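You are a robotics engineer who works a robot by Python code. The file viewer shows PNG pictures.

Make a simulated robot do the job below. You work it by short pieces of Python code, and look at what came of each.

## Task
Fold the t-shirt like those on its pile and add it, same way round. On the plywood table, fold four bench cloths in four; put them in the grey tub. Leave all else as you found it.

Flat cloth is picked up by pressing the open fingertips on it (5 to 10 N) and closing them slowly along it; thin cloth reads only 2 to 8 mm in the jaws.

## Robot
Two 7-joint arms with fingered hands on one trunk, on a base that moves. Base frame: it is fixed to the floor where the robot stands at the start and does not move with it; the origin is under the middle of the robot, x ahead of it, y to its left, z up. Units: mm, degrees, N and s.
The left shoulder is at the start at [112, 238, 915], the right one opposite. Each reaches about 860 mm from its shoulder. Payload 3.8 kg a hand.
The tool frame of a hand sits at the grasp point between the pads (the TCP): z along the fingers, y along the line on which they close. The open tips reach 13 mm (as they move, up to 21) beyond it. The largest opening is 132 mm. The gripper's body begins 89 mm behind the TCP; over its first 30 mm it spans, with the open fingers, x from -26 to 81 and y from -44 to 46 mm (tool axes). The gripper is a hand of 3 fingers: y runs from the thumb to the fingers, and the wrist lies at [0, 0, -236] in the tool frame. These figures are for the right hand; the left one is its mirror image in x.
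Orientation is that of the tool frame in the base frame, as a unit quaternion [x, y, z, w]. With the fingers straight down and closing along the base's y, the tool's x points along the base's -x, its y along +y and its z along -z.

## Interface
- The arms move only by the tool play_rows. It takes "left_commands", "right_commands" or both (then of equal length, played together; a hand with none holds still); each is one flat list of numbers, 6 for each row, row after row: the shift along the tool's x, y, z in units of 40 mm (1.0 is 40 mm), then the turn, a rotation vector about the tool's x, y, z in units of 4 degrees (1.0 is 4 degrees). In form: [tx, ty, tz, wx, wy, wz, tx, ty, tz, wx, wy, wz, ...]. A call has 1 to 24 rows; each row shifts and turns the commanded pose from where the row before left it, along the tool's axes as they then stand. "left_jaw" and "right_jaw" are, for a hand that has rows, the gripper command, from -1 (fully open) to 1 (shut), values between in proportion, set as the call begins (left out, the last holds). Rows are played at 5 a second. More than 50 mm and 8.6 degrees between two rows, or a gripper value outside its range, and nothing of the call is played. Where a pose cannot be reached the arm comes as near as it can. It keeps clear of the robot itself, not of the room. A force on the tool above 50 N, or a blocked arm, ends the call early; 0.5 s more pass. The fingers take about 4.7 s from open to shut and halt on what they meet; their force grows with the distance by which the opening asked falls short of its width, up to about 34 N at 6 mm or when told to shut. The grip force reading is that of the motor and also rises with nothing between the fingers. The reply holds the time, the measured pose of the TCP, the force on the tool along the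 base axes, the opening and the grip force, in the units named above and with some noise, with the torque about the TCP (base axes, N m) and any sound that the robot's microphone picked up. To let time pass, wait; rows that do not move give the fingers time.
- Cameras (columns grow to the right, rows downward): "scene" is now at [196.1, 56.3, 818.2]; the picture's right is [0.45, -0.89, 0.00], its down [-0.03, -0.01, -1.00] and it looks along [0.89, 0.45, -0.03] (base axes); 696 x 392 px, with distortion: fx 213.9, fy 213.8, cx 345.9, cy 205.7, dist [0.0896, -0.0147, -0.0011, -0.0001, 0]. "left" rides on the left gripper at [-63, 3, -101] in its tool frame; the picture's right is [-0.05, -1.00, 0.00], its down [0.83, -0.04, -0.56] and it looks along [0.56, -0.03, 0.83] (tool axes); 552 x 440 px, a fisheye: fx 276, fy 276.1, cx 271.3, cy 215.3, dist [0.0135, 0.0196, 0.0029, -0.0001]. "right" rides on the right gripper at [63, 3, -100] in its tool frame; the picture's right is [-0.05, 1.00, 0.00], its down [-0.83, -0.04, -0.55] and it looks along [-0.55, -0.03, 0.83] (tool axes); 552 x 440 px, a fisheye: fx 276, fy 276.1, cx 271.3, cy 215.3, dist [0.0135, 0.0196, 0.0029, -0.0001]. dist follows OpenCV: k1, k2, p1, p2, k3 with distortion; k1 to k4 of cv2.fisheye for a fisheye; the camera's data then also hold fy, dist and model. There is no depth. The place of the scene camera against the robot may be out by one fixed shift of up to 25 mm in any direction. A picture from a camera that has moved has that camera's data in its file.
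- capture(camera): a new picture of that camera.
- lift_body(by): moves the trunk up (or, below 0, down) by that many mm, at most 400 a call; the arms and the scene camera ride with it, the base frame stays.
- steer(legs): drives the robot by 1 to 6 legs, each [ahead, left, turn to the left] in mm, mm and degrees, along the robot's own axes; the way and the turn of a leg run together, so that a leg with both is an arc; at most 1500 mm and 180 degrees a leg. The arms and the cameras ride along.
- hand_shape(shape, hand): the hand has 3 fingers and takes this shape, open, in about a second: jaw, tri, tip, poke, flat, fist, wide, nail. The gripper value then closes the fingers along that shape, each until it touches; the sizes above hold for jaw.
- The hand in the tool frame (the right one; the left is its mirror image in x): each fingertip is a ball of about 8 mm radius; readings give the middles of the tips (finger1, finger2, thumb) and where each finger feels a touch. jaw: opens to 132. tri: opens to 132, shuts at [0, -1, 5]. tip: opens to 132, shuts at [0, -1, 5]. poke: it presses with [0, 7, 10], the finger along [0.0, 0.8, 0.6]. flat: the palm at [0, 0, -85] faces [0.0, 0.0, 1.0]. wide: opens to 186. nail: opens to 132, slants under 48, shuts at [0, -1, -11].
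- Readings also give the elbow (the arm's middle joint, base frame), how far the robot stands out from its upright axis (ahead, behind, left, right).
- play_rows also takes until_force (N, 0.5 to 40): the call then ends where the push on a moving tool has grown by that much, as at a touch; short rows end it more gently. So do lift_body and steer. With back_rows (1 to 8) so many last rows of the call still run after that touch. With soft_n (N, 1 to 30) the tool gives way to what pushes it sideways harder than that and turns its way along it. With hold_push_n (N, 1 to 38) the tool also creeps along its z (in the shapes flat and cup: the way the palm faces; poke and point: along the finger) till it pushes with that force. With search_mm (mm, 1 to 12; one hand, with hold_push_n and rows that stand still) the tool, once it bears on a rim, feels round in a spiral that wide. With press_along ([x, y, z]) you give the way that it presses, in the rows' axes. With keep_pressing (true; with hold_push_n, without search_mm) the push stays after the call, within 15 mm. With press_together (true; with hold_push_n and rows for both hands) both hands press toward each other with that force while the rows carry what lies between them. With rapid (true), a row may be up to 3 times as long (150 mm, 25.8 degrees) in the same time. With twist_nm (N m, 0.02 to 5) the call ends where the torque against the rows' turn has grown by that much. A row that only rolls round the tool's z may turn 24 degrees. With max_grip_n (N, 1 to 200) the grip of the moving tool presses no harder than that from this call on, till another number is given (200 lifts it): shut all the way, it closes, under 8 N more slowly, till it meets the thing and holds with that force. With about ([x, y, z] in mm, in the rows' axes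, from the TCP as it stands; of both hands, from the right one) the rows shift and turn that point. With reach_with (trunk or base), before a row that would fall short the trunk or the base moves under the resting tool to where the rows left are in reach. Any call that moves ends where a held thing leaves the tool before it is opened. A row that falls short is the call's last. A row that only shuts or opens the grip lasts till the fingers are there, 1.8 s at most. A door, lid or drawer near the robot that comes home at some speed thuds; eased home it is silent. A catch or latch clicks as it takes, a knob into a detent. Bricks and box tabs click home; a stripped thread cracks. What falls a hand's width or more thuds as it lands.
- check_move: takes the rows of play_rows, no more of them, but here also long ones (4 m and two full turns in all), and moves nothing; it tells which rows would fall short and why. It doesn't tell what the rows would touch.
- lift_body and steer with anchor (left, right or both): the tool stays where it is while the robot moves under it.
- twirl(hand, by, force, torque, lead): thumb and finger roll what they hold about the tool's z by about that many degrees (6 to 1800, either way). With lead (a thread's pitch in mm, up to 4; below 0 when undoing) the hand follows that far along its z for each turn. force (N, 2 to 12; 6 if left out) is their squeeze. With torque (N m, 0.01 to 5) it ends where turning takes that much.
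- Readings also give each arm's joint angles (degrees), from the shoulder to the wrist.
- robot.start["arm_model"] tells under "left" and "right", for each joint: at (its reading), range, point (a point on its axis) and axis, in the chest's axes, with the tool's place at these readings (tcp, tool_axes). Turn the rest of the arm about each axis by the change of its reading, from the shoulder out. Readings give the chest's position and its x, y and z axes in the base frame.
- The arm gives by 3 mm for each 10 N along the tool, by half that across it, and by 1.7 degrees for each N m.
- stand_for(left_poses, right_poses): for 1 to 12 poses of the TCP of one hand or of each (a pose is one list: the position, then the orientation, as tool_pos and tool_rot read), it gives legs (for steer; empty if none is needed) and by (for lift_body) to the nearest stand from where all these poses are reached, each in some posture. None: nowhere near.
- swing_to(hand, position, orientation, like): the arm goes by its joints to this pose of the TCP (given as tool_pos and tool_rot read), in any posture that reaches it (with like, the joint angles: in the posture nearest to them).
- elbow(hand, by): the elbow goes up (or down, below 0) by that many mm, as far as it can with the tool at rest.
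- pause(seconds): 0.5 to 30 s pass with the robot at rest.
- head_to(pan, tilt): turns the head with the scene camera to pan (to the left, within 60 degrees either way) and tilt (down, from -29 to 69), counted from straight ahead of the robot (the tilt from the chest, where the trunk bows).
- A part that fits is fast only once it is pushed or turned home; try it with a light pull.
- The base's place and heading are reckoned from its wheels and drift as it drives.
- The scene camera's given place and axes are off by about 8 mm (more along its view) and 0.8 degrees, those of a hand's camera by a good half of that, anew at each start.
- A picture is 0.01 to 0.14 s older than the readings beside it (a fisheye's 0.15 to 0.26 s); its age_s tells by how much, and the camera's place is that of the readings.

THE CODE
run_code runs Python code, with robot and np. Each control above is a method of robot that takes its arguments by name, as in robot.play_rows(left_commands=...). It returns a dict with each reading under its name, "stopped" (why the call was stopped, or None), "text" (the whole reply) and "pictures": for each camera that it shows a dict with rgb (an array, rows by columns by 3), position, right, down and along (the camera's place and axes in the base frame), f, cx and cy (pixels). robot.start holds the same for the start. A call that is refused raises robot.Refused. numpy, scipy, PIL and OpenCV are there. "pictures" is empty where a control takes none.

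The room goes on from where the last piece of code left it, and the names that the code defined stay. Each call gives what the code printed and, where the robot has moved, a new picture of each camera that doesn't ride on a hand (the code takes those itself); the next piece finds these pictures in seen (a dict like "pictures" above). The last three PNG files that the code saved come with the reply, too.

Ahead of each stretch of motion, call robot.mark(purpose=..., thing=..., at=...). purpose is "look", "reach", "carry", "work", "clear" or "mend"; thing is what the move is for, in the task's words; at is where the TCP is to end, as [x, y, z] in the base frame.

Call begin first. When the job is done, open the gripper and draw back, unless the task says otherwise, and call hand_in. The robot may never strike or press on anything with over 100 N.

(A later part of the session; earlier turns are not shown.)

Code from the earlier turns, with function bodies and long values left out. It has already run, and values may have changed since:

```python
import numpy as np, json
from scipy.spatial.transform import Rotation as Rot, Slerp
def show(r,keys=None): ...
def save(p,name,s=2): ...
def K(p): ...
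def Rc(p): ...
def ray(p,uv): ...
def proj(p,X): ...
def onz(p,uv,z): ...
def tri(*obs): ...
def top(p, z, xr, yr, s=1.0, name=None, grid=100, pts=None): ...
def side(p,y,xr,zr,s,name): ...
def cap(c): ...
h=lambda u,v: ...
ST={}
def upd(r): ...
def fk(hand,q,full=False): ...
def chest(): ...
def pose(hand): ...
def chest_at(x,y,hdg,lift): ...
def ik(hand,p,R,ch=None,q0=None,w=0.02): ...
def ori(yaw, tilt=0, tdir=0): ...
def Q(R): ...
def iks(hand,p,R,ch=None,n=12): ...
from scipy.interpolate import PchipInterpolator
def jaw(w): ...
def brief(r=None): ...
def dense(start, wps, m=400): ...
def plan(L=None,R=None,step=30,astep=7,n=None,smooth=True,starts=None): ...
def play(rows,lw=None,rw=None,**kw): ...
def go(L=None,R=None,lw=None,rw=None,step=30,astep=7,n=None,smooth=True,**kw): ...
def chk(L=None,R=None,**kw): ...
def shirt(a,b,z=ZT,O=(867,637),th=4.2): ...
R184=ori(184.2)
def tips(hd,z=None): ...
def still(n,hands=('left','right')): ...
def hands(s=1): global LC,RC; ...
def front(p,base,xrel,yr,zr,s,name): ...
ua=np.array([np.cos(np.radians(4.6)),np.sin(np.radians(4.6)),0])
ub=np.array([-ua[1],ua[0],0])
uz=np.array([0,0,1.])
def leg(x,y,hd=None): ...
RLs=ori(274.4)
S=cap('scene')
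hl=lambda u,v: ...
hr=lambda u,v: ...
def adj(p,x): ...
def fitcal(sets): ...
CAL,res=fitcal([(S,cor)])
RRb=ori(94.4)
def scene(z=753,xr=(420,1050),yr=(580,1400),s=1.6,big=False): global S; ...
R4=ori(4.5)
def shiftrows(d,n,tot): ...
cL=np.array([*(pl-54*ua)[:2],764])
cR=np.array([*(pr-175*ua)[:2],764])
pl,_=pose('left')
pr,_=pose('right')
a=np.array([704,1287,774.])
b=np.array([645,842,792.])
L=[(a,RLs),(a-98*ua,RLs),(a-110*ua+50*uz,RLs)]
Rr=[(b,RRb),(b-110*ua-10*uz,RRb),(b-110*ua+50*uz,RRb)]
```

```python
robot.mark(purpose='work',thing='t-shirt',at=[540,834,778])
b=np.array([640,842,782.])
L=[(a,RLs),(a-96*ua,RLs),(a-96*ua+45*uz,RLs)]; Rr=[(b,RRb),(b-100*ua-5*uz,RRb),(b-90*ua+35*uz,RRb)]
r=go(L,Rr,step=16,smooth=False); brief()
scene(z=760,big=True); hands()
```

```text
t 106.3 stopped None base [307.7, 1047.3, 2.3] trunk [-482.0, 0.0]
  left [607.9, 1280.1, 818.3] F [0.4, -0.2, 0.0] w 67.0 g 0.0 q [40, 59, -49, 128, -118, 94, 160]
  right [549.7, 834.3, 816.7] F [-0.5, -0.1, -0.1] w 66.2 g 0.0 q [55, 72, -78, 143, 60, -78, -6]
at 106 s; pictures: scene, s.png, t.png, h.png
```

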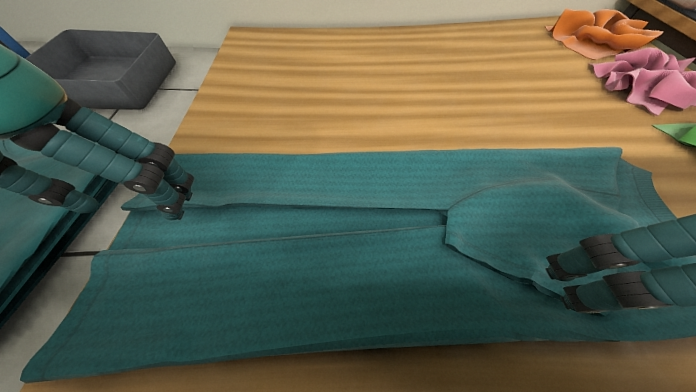

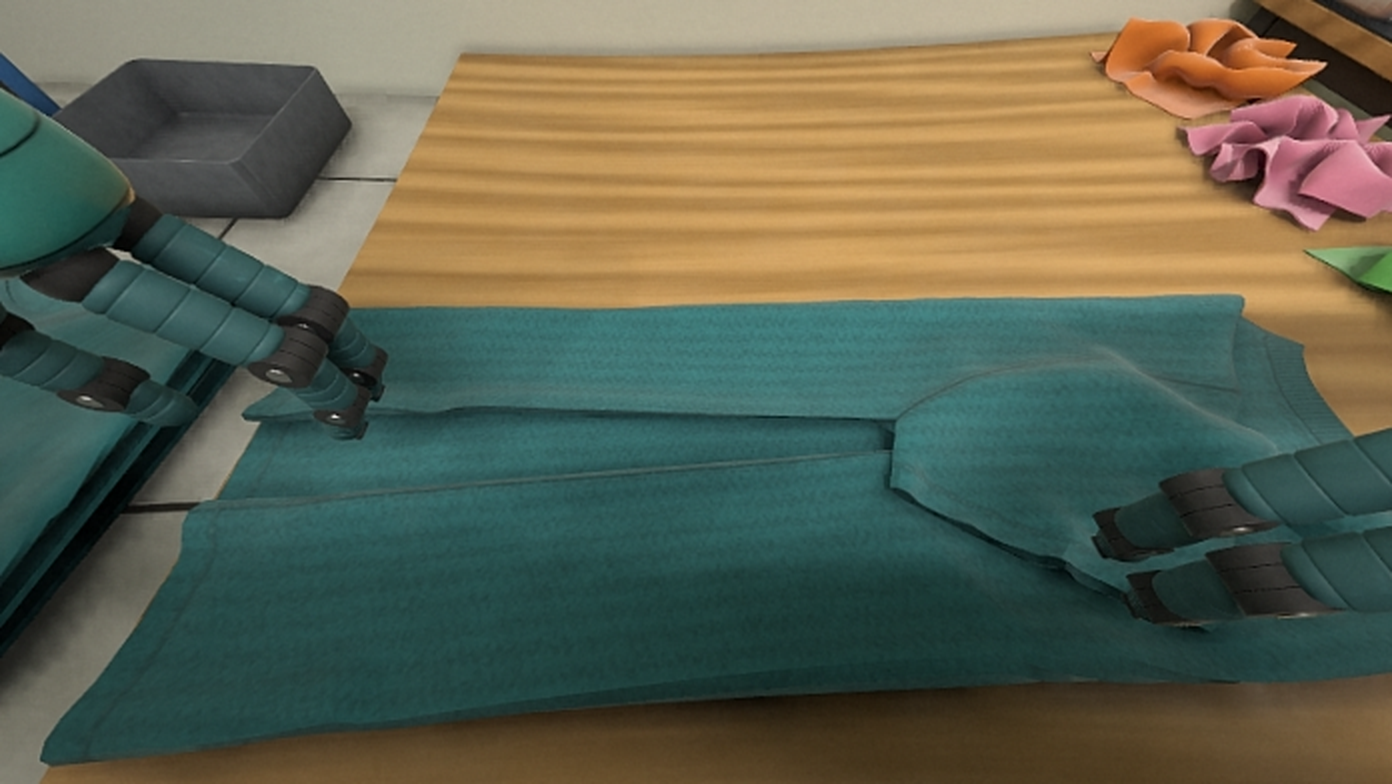

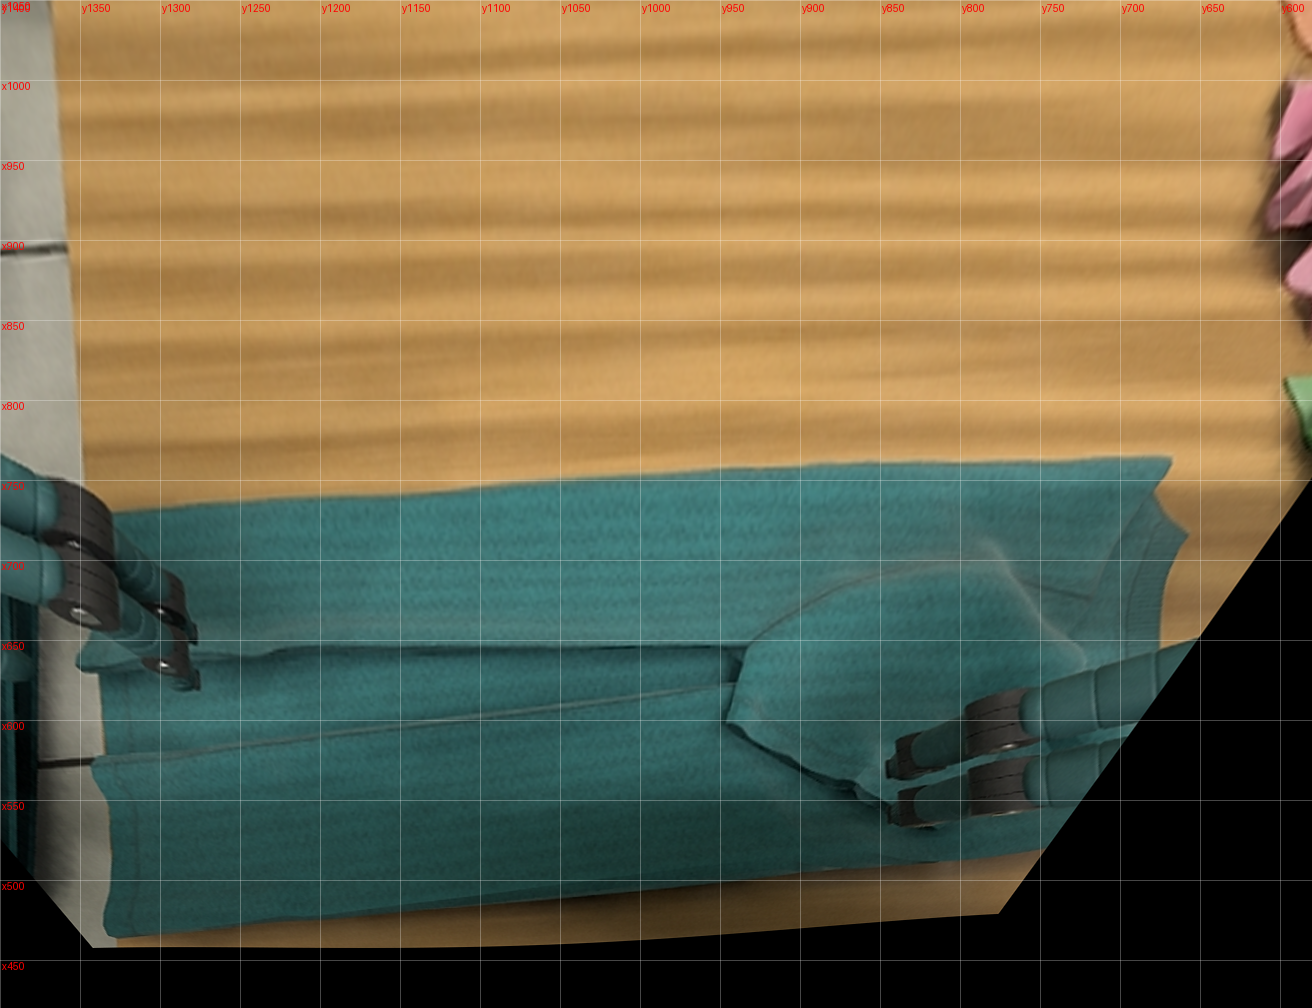

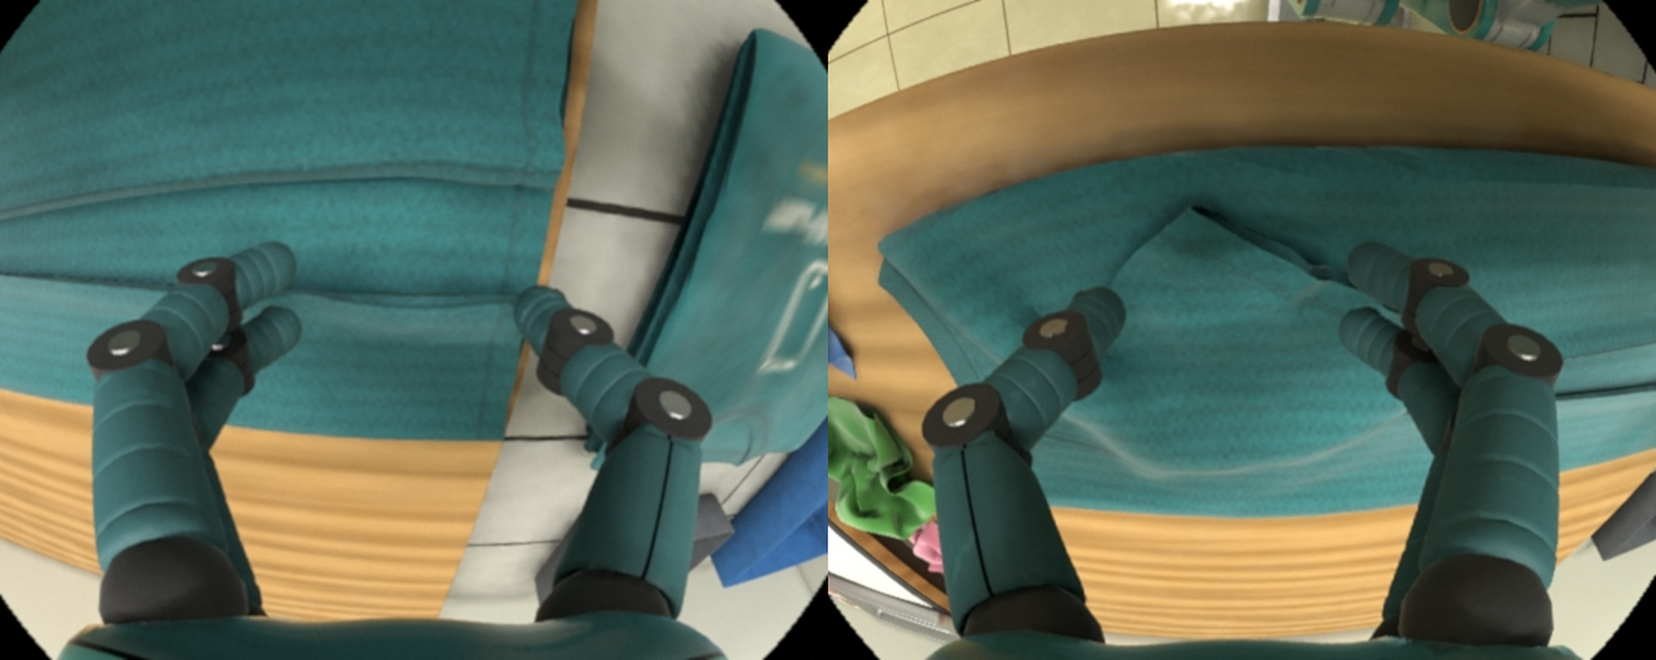

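```python
def chest_at(x,y,hdg,lift):
    l=-lift; til=np.radians(PchipInterpolator([0,90,262],[6.8,24.7,37.1])(l)); cx=float(PchipInterpolator([0,90,262],[-19,32,70])(l))
    Rz=Rot.from_euler('z',hdg,degrees=True).as_matrix()
    return np.array([x,y,0])+Rz@np.array([cx,0,1184-l]),Rz@Rot.from_euler('y',float(til)).as_matrix()
QL=[50,60,-55,105,-110,85,100]; QR=[65,55,-72,105,75,-80,-25]
def ev(base,L=None,R=None,lift=0,ql=None,qr=None):
    ch=chest_at(*base,lift); t=np.radians(base[2]); M=np.array([[np.cos(t),np.sin(t)],[-np.sin(t),np.cos(t)]]); s=f'{base} {lift}: '
    for hd,w,q0 in(('left',L,ql or QL),('right',R,qr or QR)):
        if w is None: continue
        q,e=ik(hd,w[0],w[1],ch,q0); wr=np.array(w[0])-236*w[1][:,2]
        s+=f' {hd[0]} wrist{(M@(wr[:2]-base[:2])).round().astype(int).tolist()} {q.astype(int).tolist()} e{e}'
    print(s)
for base in [(230,1100,25),(240,1090,35),(220,1120,15),(200,1100,30)]:
    ev(base,((487,1303,765),RLs),((697,1322,765),RRb))
    ev(base,((503,1100,1000),RLs),((713,1120,1000),RRb))
for base in [(230,560,25),(200,600,15),(200,650,0),(180,560,30),(180,700,0)]:
    ev(base,((525,850,1000),RLs),((735,870,1000),RRb))
    ev(base,((540,660,790),RLs),((750,675,790),RRb))
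    ev(base,((515,975,765),RLs),((725,990,765),RRb))
```

```text
(230, 1100, 25) 0:  l wrist[319, 75] [47, 33, -61, 113, -129, 98, 148] e0.0 r wrist[517, 4] [76, 13, -73, 52, 73, -77, -16] e0.0
(230, 1100, 25) 0:  l wrist[247, -115] [133, 18, -98, 107, -59, 57, 172] e0.0 r wrist[446, -186] [83, 60, -62, 104, 93, -96, -7] e0.0
(240, 1090, 35) 0:  l wrist[325, 33] [52, 27, -64, 108, -128, 97, 141] e0.0 r wrist[507, -72] [71, 27, -72, 68, 72, -78, -5] e0.0
(240, 1090, 35) 0:  l wrist[221, -143] [123, 13, -85, 104, -70, 70, 172] e0.0 r wrist[405, -247] [77, 73, -58, 115, 95, -94, 0] e0.0
(220, 1120, 15) 0:  l wrist[305, 108] [42, 37, -58, 118, -130, 99, 155] e0.0 r wrist[513, 72] [80, -1, -73, 33, 74, -75, -30] e0.0
(220, 1120, 15) 0:  l wrist[268, -93] [79, 8, -50, 100, -104, 115, 172] e54.5 r wrist[476, -128] [86, 49, -63, 94, 91, -97, -17] e0.0
(200, 1100, 30) 0:  l wrist[350, 32] [53, 26, -63, 103, -127, 96, 142] e0.0 r wrist[541, -56] [75, 20, -72, 52, 74, -77, -17] e0.0
(200, 1100, 30) 0:  l wrist[262, -151] [88, 0, -55, 96, -102, 112, 172] e0.0 r wrist[454, -239] [79, 66, -60, 103, 93, -95, -10] e0.0
(230, 560, 25) 0:  l wrist[390, 138] [75, 52, -50, 115, -91, 105, 146] e0.0 r wrist[589, 68] [105, -2, -61, 11, 80, -92, -36] e15.2
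(230, 560, 25) 0:  l wrist[323, -40] [57, 15, -64, 100, -128, 101, 154] e0.0 r wrist[520, -116] [72, 33, -71, 71, 75, -79, -18] e0.0
(230, 560, 25) 0:  l wrist[434, 256] [48, 54, -54, 97, -115, 83, 117] e0.0 r wrist[630, 181] [87, -13, -69, 11, 75, -63, -29] e112.9
(200, 600, 15) 0:  l wrist[379, 157] [73, 55, -49, 119, -90, 105, 156] e0.0 r wrist[587, 122] [107, -6, -67, 11, 86, -89, -41] e35.5
(200, 600, 15) 0:  l wrist[344, -30] [56, 16, -61, 98, -128, 101, 160] e0.0 r wrist[551, -70] [76, 22, -72, 54, 76, -78, -33] e0.0
(200, 600, 15) 0:  l wrist[401, 281] [43, 59, -52, 104, -116, 82, 128] e0.0 r wrist[608, 241] [88, -17, -75, 11, 80, -61, -34] e127.4
(200, 650, 0) 0:  l wrist[325, 200] [77, 72, -57, 132, -83, 94, 172] e0.1 r wrist[535, 220] [112, -14, -73, 11, 95, -86, -47] e49.2
(200, 650, 0) 0:  l wrist[340, 10] [51, 21, -57, 104, -131, 104, 172] e0.0 r wrist[550, 25] [82, 4, -72, 32, 77, -77, -51] e0.1
(200, 650, 0) 0:  l wrist[315, 325] [29, 72, -47, 120, -117, 77, 146] e0.0 r wrist[525, 340] [92, -23, -90, 17, 93, -58, -36] e135.7
(180, 560, 30) 0:  l wrist[444, 79] [80, 39, -52, 98, -97, 107, 136] e0.0 r wrist[636, -9] [104, 6, -79, 11, 98, -89, -38] e24.2
(180, 560, 30) 0:  l wrist[362, -93] [64, 7, -65, 83, -125, 96, 145] e0.0 r wrist[551, -185] [71, 38, -70, 64, 77, -78, -25] e0.0
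(180, 560, 30) 0:  l wrist[498, 192] [58, 40, -57, 79, -115, 84, 110] e0.0 r wrist[687, 100] [86, -6, -73, 11, 80, -62, -31] e118.8
(180, 700, 0) 0:  l wrist[345, 150] [64, 49, -36, 123, -93, 115, 172] e15.9 r wrist[555, 170] [110, -10, -72, 11, 94, -88, -51] e36.4
(180, 700, 0) 0:  l wrist[360, -40] [56, 13, -59, 93, -130, 101, 171] e0.0 r wrist[570, -25] [81, 10, -71, 33, 78, -77, -55] e0.1
(180, 700, 0) 0:  l wrist[335, 275] [33, 63, -48, 118, -120, 84, 150] e0.0 r wrist[545, 290] [91, -23, -88, 11, 92, -61, -43] e116.6
at 106 s; pictures: none, as the robot has not moved
```

```python
robot.mark(purpose='reach',thing='t-shirt',at=[700,1322,768])
r=upd(robot.steer(legs=[leg(232,1098,28)])); brief()
RH=ori(274.6); RHr=ori(94.6)
L=[(np.array([488,1303,835.]),RH)]; Rr=[(np.array([698,1321,835.]),RHr)]
chk(L,Rr)
r=go(L,Rr,lw=32,rw=32,step=32); brief(); hands()
top(LC,755,(400,620),(1220,1400),3,'t.png',grid=50,pts=tips('left'))
top(RC,755,(600,820),(1220,1400),3,'t2.png',grid=50,pts=tips('right'))
```

```text
t 108.0 stopped stopped in leg 1: the robot was blocked (the scanner: something stands in the base's way); the commanded pose is now the measured one base [307.7, 1047.3, 2.3] trunk [-482.0, 0.0]
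  left [608.2, 1280.1, 818.3] F [0.4, 0.0, 0.0] w 67.0 g 0.0 q [40, 59, -49, 128, -117, 94, 160]
  right [549.7, 834.4, 816.5] F [-0.2, -0.5, 0.1] w 66.2 g 0.0 q [55, 72, -78, 143, 60, -78, -6]
left hand would fall short: row 13, 14, 15, 16, 17 (row 13: joint 4, 6 at its end (1 is at the shoulder); short by 7.0 mm and 0.0 degrees; no clear posture reaches the last pose from here; it does with the base -71.0 mm ahead and 71.0 to the left; it does with the tool turned by [-15.0, -1.0, 0.0] degrees about the base axes; with reach_with the robot looks for a place from which the rows are in reach)
right hand would fall short: row 17 (row 17: joint 2 at its end (1 is at the shoulder); short by 16.0 mm and 0.0 degrees; the last pose is in reach with the trunk moved by -150.0 mm; with reach_with the robot looks for a place from which the rows are in reach)
left fingertips at the last pose, as now bent (base frame): [[480.0, 1261.0, 831.0], [504.0, 1263.0, 831.0], [486.0, 1346.0, 832.0]]
right fingertips at the last pose, as now bent (base frame): [[683.0, 1361.0, 829.0], [706.0, 1363.0, 829.0], [701.0, 1279.0, 831.0]]
t 110.9 stopped None base [307.7, 1047.4, 2.2] trunk [-482.0, 0.0]
  left [524.7, 1296.0, 830.4] F [0.4, -0.1, 0.6] w 31.4 g 0.1 q [14, 49, -25, 144, -127, 113, 154]
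  right [660.2, 1199.5, 831.2] F [-0.1, -0.2, 0.1] w 31.7 g 0.1 q [80, 4, -73, 78, 70, -89, -5]
at 111 s; pictures: scene, h.png, t.png, t2.png
```

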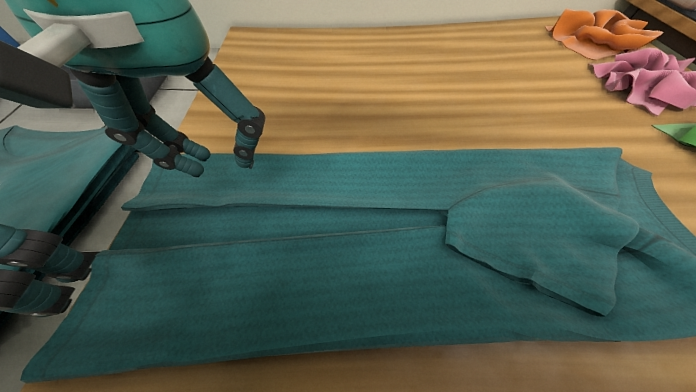

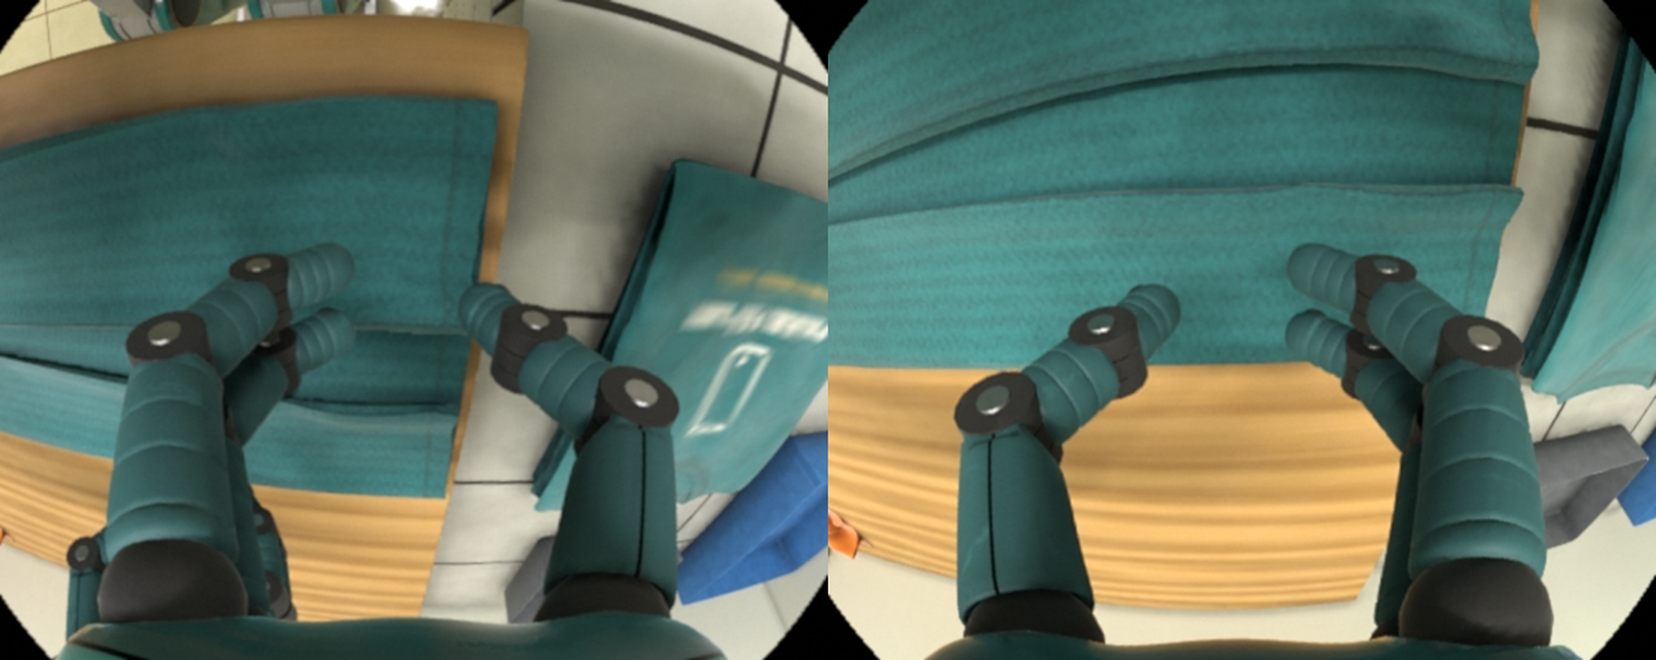

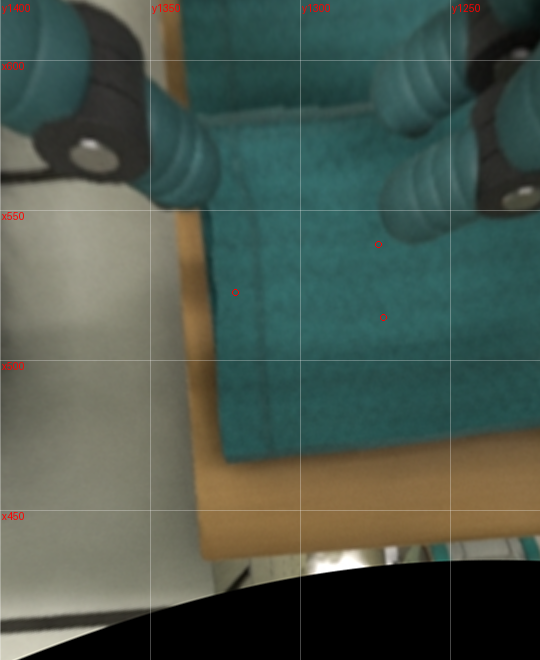

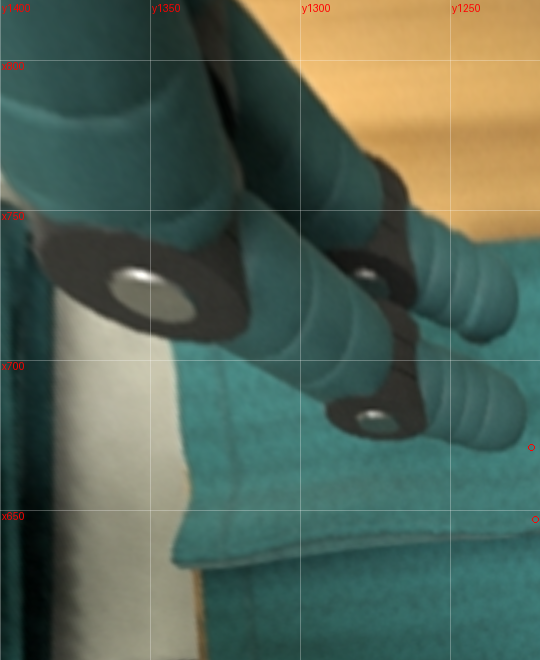

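```python
def drive(legs,**kw):
    r=upd(robot.steer(legs=legs,**kw)); brief()
    if r['stopped']: raise RuntimeError(r['stopped'])
    return r
drive([[-85,10,0],[0,0,26]],anchor='both'); print(ST['stands out'])
```

```text
t 113.5 stopped stopped in leg 1: the robot was blocked (the scanner: something stands in the base's way); the commanded pose is now the measured one base [293.8, 1052.0, 2.3] trunk [-482.0, -1.0]
  left [524.8, 1295.3, 830.8] F [0.2, -0.2, 0.1] w 31.4 g 0.1 q [16, 49, -26, 142, -127, 113, 153]
  right [661.2, 1199.5, 831.5] F [-0.3, -0.2, 0.0] w 31.7 g 0.0 q [80, 5, -73, 75, 70, -88, -8]
Traceback (most recent call last):
  File "code41", line 6, in <module>
    drive([[-85,10,0],[0,0,26]],anchor='both'); print(ST['stands out'])
    ~~~~~^^^^^^^^^^^^^^^^^^^^^^^^^^^^^^^^^^^^^
  File "code41", line 4, in drive
    if r['stopped']: raise RuntimeError(r['stopped'])
                     ^^^^^^^^^^^^^^^^^^^^^^^^^^^^^^^^
RuntimeError: stopped in leg 1: the robot was blocked (the scanner: something stands in the base's way); the commanded pose is now the measured one
at 114 s; pictures: scene
```

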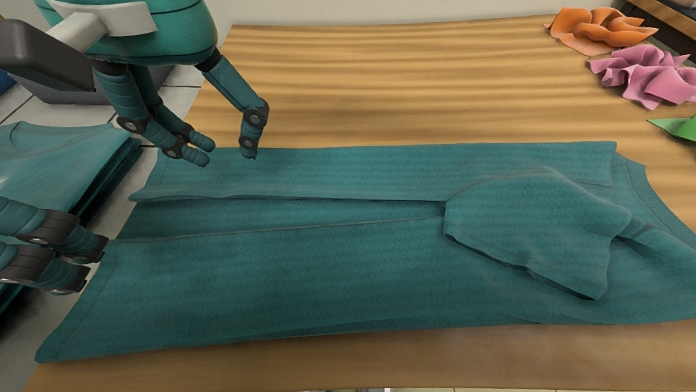

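```python
for base in [(240,1020,30),(250,1020,38),(260,1020,30)]:
    ev(base,((489,1298,765),RH),((697,1315,765),RHr))
    ev(base,((503,1130,960),RH),((711,1147,960),RHr))
drive([leg(245,1020),[0,0,30]],anchor='both'); print(ST['stands out'])
```

```text
(240, 1020, 30) 0:  l wrist[355, 116] [49, 39, -60, 110, -125, 93, 136] e0.0 r wrist[543, 27] [80, 2, -72, 29, 75, -75, -22] e0.1
(240, 1020, 30) 0:  l wrist[283, -36] [78, 20, -58, 116, -100, 109, 171] e0.0 r wrist[471, -126] [83, 48, -65, 95, 87, -94, -1] e0.0
(250, 1020, 38) 0:  l wrist[359, 72] [53, 33, -63, 105, -125, 93, 132] e0.0 r wrist[534, -43] [74, 19, -72, 53, 73, -77, -7] e0.0
(250, 1020, 38) 0:  l wrist[267, -69] [80, 14, -60, 113, -101, 109, 166] e0.0 r wrist[441, -184] [78, 59, -63, 106, 89, -93, 6] e0.0
(260, 1020, 30) 0:  l wrist[337, 126] [47, 41, -60, 114, -126, 93, 138] e0.0 r wrist[526, 37] [79, 5, -72, 38, 74, -76, -16] e0.0
(260, 1020, 30) 0:  l wrist[265, -26] [73, 18, -54, 120, -103, 115, 172] e3.0 r wrist[454, -116] [82, 48, -64, 99, 87, -94, 3] e0.0
t 119.7 stopped None base [242.1, 1017.3, 32.6] trunk [-482.0, -1.0]
  left [524.1, 1297.1, 832.2] F [0.2, -0.1, 0.4] w 31.4 g 0.0 q [49, 28, -44, 106, -128, 110, 128]
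  right [660.7, 1201.8, 833.4] F [-0.3, -0.3, 0.0] w 31.7 g 0.0 q [70, 34, -66, 91, 70, -89, 5]
[500.0, 280.0, 410.0, 400.0]
at 120 s; pictures: scene
```

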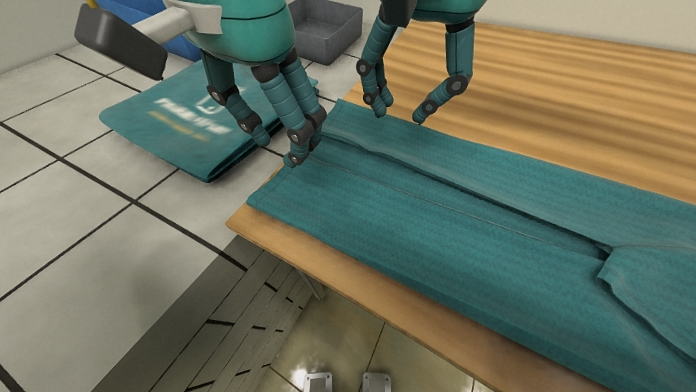

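```python
SP=adj(cap('scene'),CAL)
L=[(np.array([489,1298,815.]),RH)]; Rr=[(np.array([700,1314,815.]),RHr)]
r=go(L,Rr,step=28); brief(); hands()
top(LC,755,(400,620),(1220,1400),3,'t.png',grid=50,pts=tips('left'))
top(RC,755,(600,820),(1220,1400),3,'t2.png',grid=50,pts=tips('right'))
```

```text
t 121.8 stopped None base [242.1, 1017.3, 32.6] trunk [-482.0, -1.0]
  left [489.8, 1298.3, 815.6] F [0.1, 0.0, 0.4] w 31.4 g 0.0 q [49, 36, -52, 113, -123, 103, 134]
  right [700.8, 1314.3, 815.3] F [-0.2, -0.4, -0.3] w 31.7 g 0.0 q [80, 12, -66, 46, 71, -83, -14]
at 122 s; pictures: scene, h.png, t.png, t2.png
```

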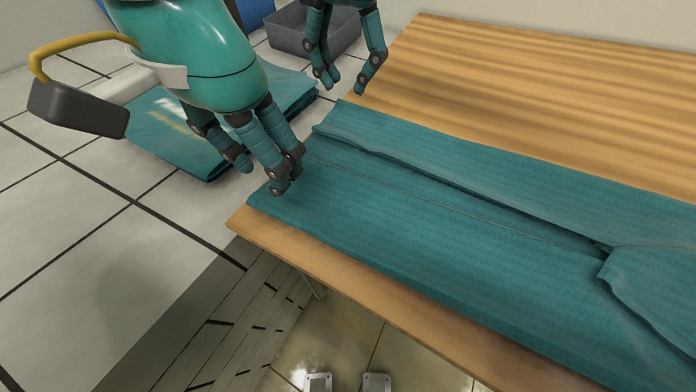

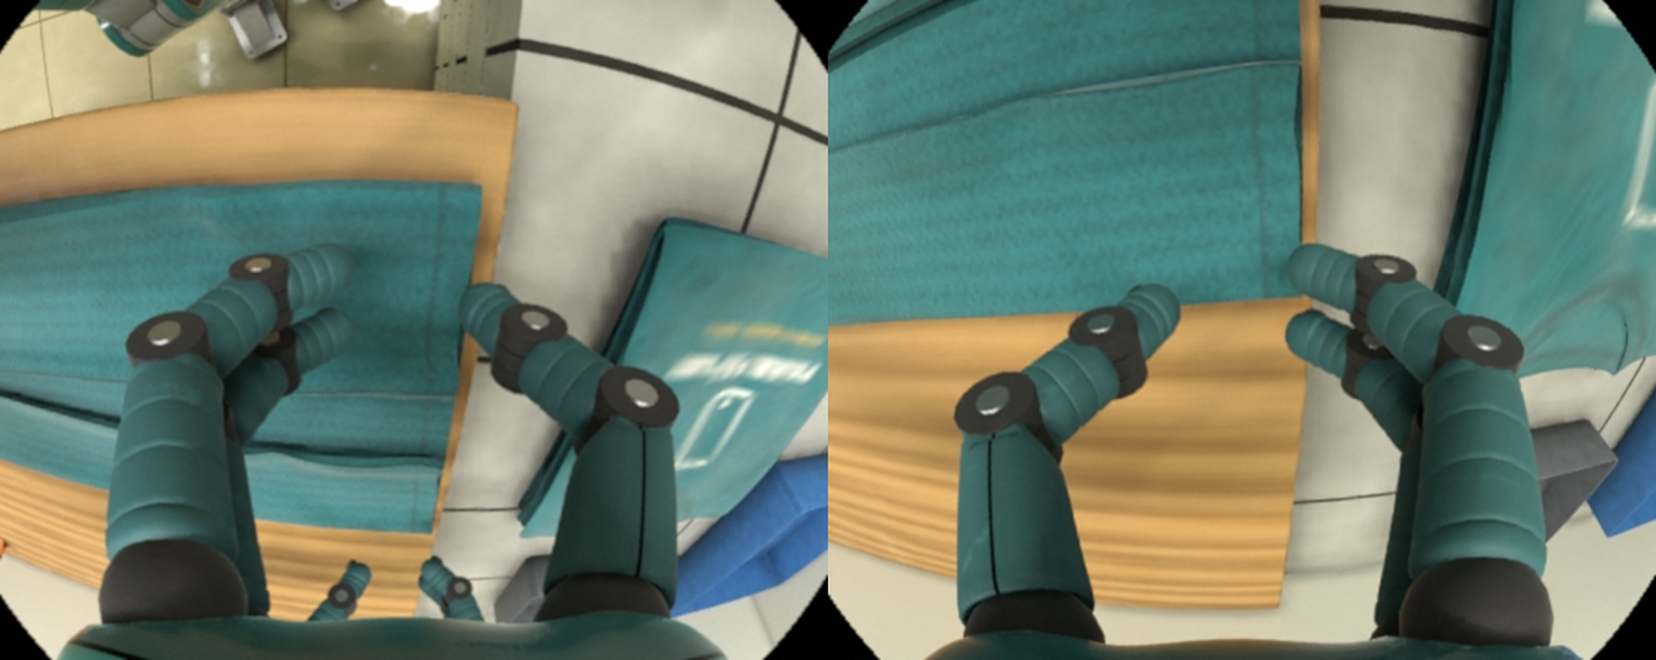

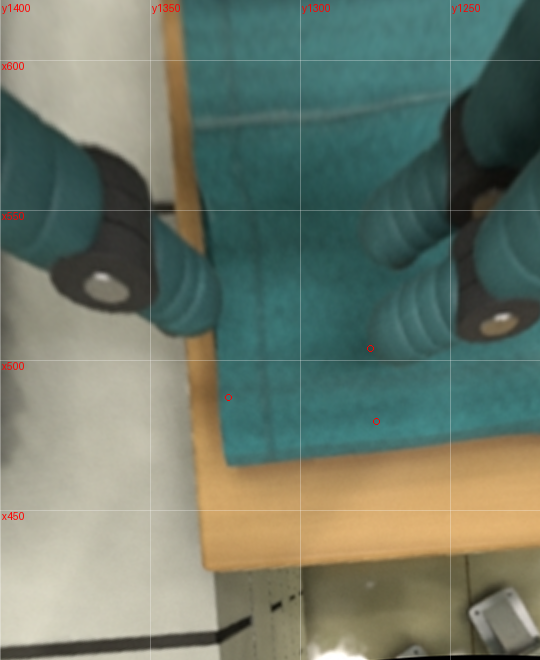

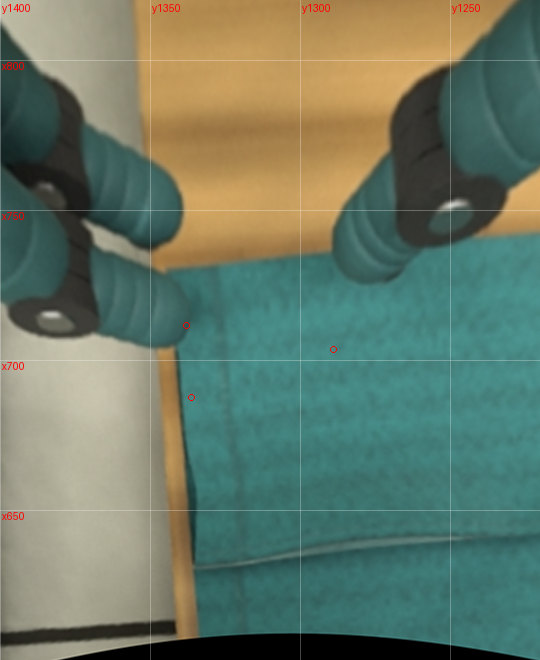

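```python
go([(np.array([489,1295,773.]),RH)],[(np.array([703,1313,773.]),RHr)],step=18)
r=play(still(5),hold_push_n=7); brief()
r=play(shiftrows({'left':-8*ub,'right':-6*ub},6,8),lw=0,rw=0,hold_push_n=7); brief()
pl,_=pose('left'); pr,_=pose('right'); HL0,HR0=pl.copy(),pr.copy()
robot.mark(purpose='work',thing='t-shirt',at=[755,690,790])
r=go([(pl-10*ub+25*uz,RH),(pl-45*ub+70*uz,RH)],[(pr-10*ub+25*uz,RHr),(pr-45*ub+70*uz,RHr)],step=15); brief()
hands(); S=adj(cap('scene'),CAL); save(S,'s.png')
```

```text
t 124.4 stopped None base [242.1, 1017.3, 32.6] trunk [-482.0, -1.0]
  left [488.0, 1295.0, 765.8] F [-0.2, 1.1, 8.3] w 32.2 g 0.0 q [46, 35, -56, 108, -128, 97, 132]
  right [702.5, 1313.1, 766.2] F [-0.1, -1.2, 8.9] w 31.9 g 0.0 q [77, 7, -66, 36, 69, -77, -19]
t 126.6 stopped None base [242.1, 1017.3, 32.6] trunk [-482.0, -1.0]
  left [489.8, 1285.2, 767.0] F [0.1, -0.8, 6.5] w 0.1 g 34.2 q [46, 34, -56, 108, -129, 97, 133]
  right [702.3, 1308.8, 767.7] F [-0.5, 1.7, 7.6] w 0.0 g 23.7 q [76, 9, -66, 40, 69, -78, -18]
t 128.8 stopped None base [242.1, 1017.4, 32.6] trunk [-482.0, -1.0]
  left [493.1, 1242.2, 834.2] F [0.1, 0.0, 0.4] w 1.0 g 33.4 q [57, 32, -59, 115, -119, 102, 146]
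  right [706.4, 1262.2, 833.8] F [-0.5, -0.3, -0.4] w 0.0 g 34.4 q [75, 23, -64, 66, 71, -88, -8]
at 129 s; pictures: scene, h.png, s.png
```

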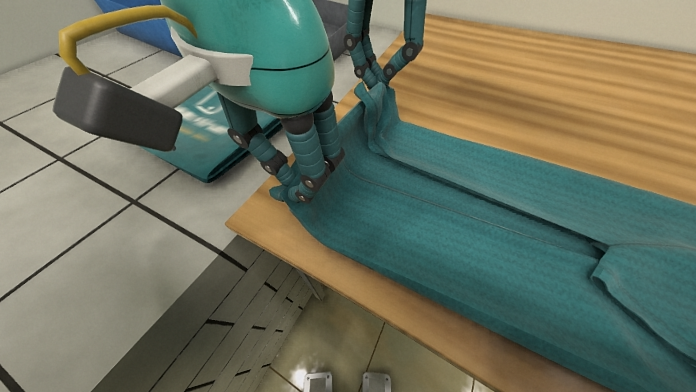

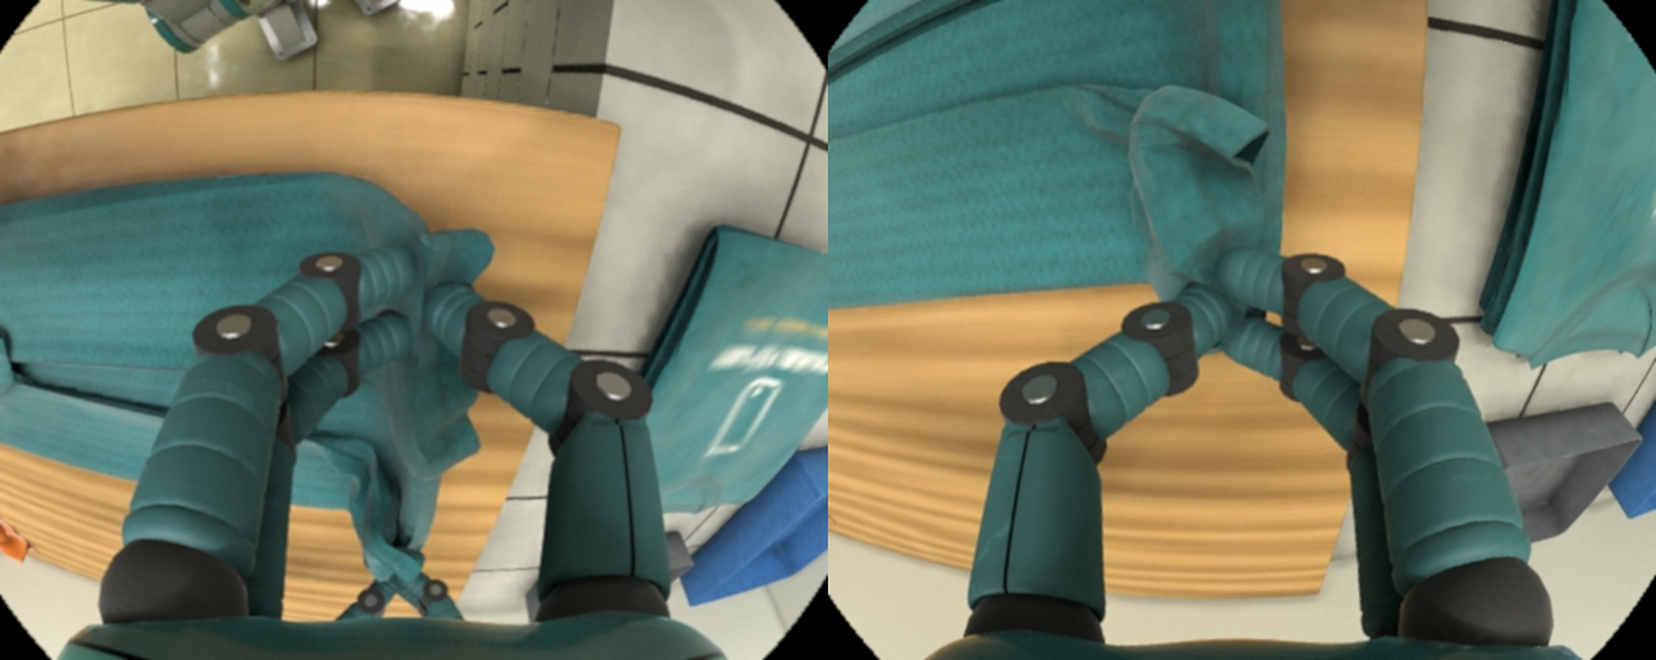

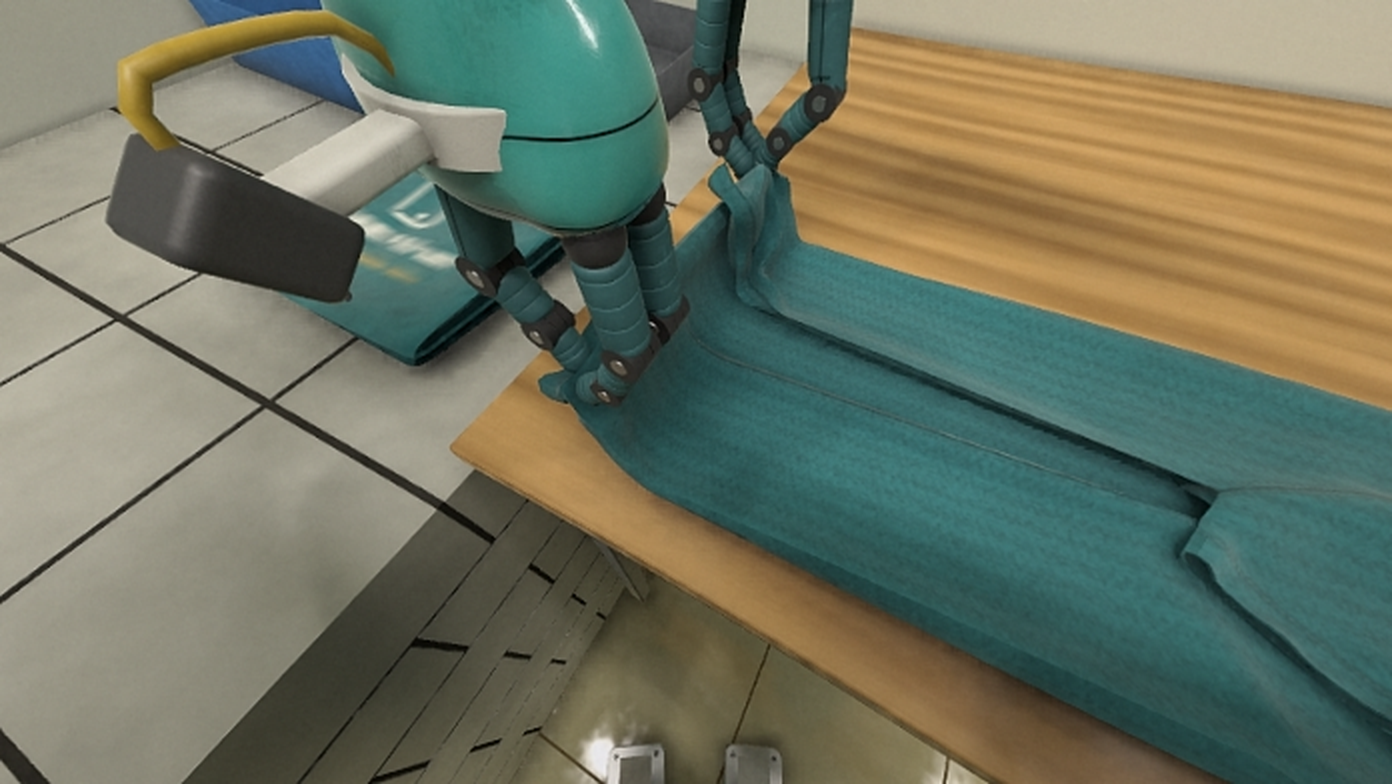

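```python
def H2(s,z): return [(HL0-s*ub+z*uz,RH)],[(HR0-s*ub+z*uz,RHr)]
L,Rr=H2(150,175); chk(L,Rr)
r=go(L,Rr,step=22); brief()
bx,by,_=ST['robot x, y, heading']
drive([leg(bx-290*ub[0],by-290*ub[1])])
S=adj(cap('scene'),CAL); save(S,'s.png'); hands()
```

```text
every row is in reach
left fingertips at the last pose, as now bent (base frame): [[490.0, 1131.0, 936.0], [514.0, 1132.0, 937.0], [501.0, 1149.0, 938.0]]
right fingertips at the last pose, as now bent (base frame): [[702.0, 1162.0, 939.0], [726.0, 1164.0, 938.0], [715.0, 1152.0, 939.0]]
t 131.1 stopped None base [242.1, 1017.4, 32.6] trunk [-482.0, -1.0]
  left [501.3, 1135.5, 941.3] F [0.4, 0.2, -0.2] w 1.0 g 34.0 q [82, 22, -66, 116, -99, 100, 168]
  right [713.7, 1159.2, 942.2] F [-0.1, -0.3, -0.3] w 0.0 g 34.3 q [74, 45, -56, 94, 80, -99, 0]
t 134.5 stopped None base [267.5, 716.2, 32.9] trunk [-483.0, -1.0]
  left [526.2, 840.5, 941.5] F [0.3, 0.1, 0.1] w 1.0 g 33.9 q [82, 22, -66, 116, -99, 100, 168]
  right [739.2, 865.5, 942.1] F [-0.5, -0.3, -0.4] w 0.0 g 34.5 q [74, 45, -56, 94, 80, -99, 0]
at 135 s; pictures: scene, s.png, h.png
```

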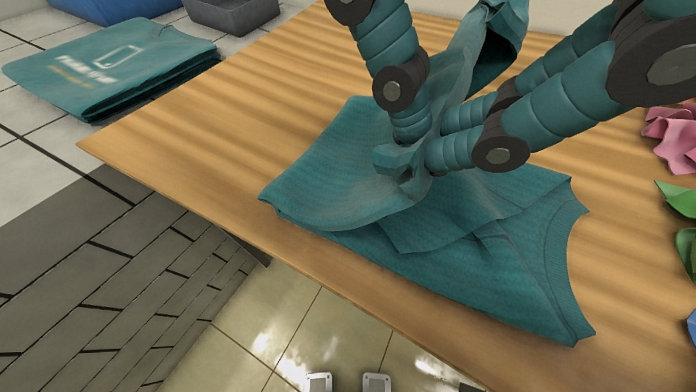

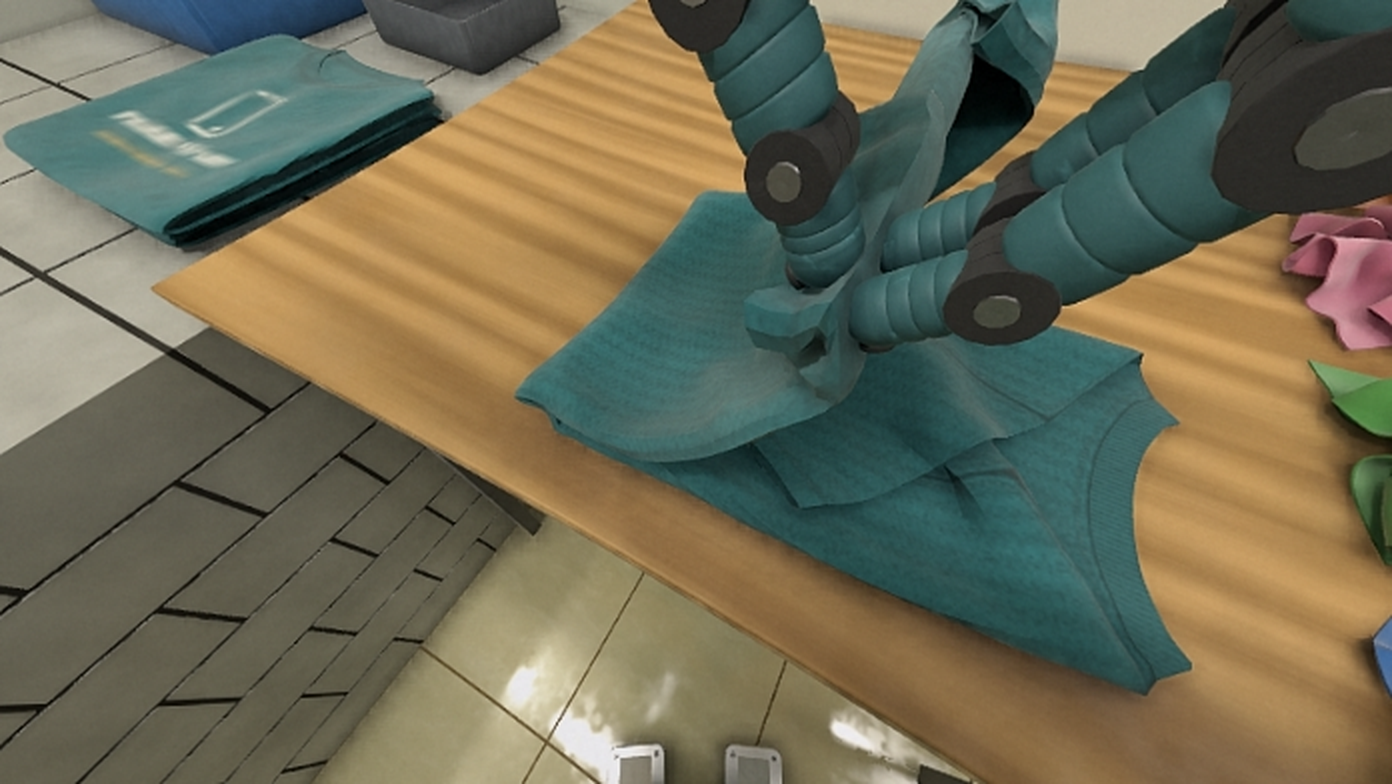

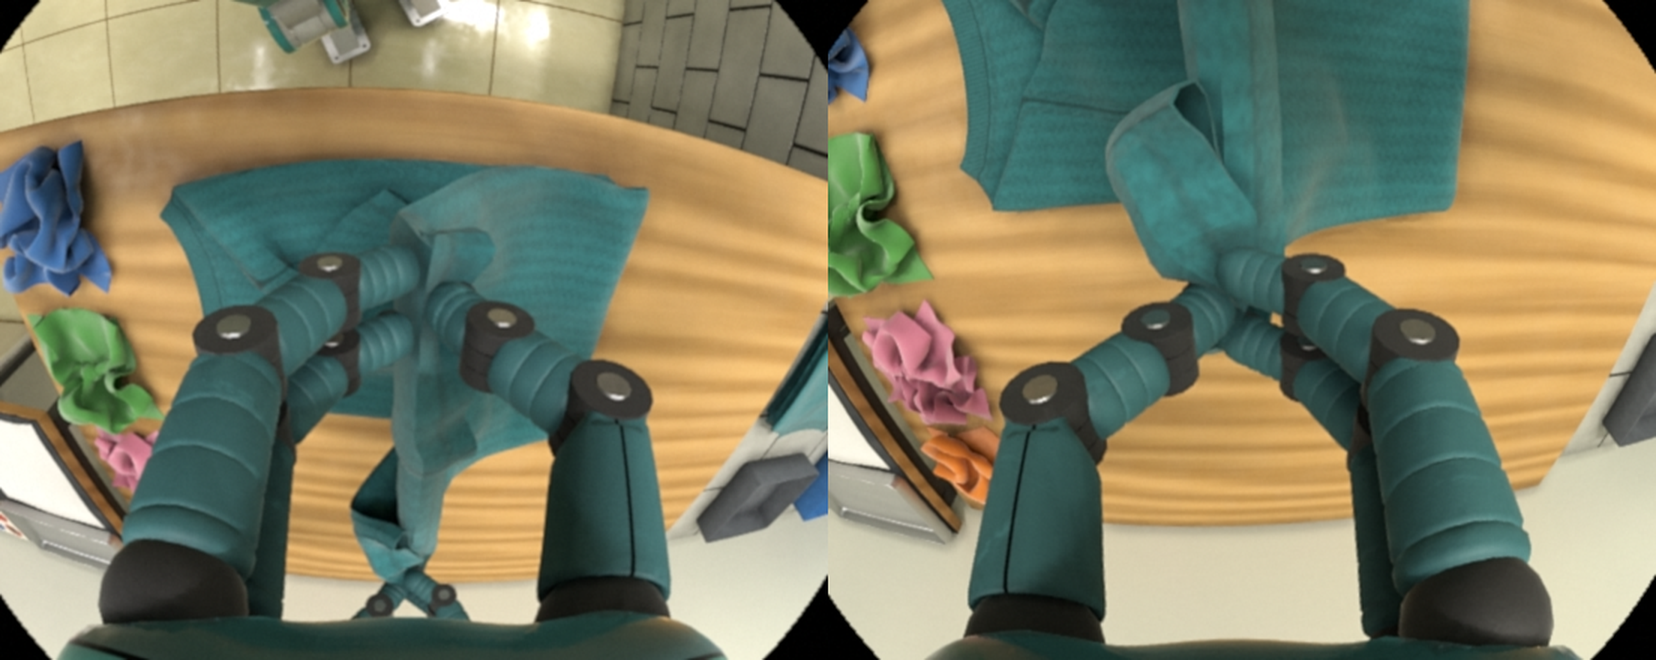

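```python
drive([leg(238,585)],anchor='both')
scene(z=755,xr=(430,900),yr=(520,1150),s=2,big=True); hands()
top(LC,755,(430,900),(520,1150),2,'t2.png',grid=50,pts=tips('left'))
```

```text
t 138.3 stopped None base [239.0, 588.0, 32.7] trunk [-483.0, -1.0]
  left [526.2, 841.0, 944.8] F [0.4, 0.1, -0.1] w 1.0 g 34.1 q [78, 39, -62, 111, -98, 98, 147]
  right [738.9, 866.1, 946.9] F [-0.1, -0.4, -0.4] w 0.0 g 34.0 q [87, 22, -59, 53, 76, -95, -15]
at 138 s; pictures: scene, t.png, h.png, t2.png
```

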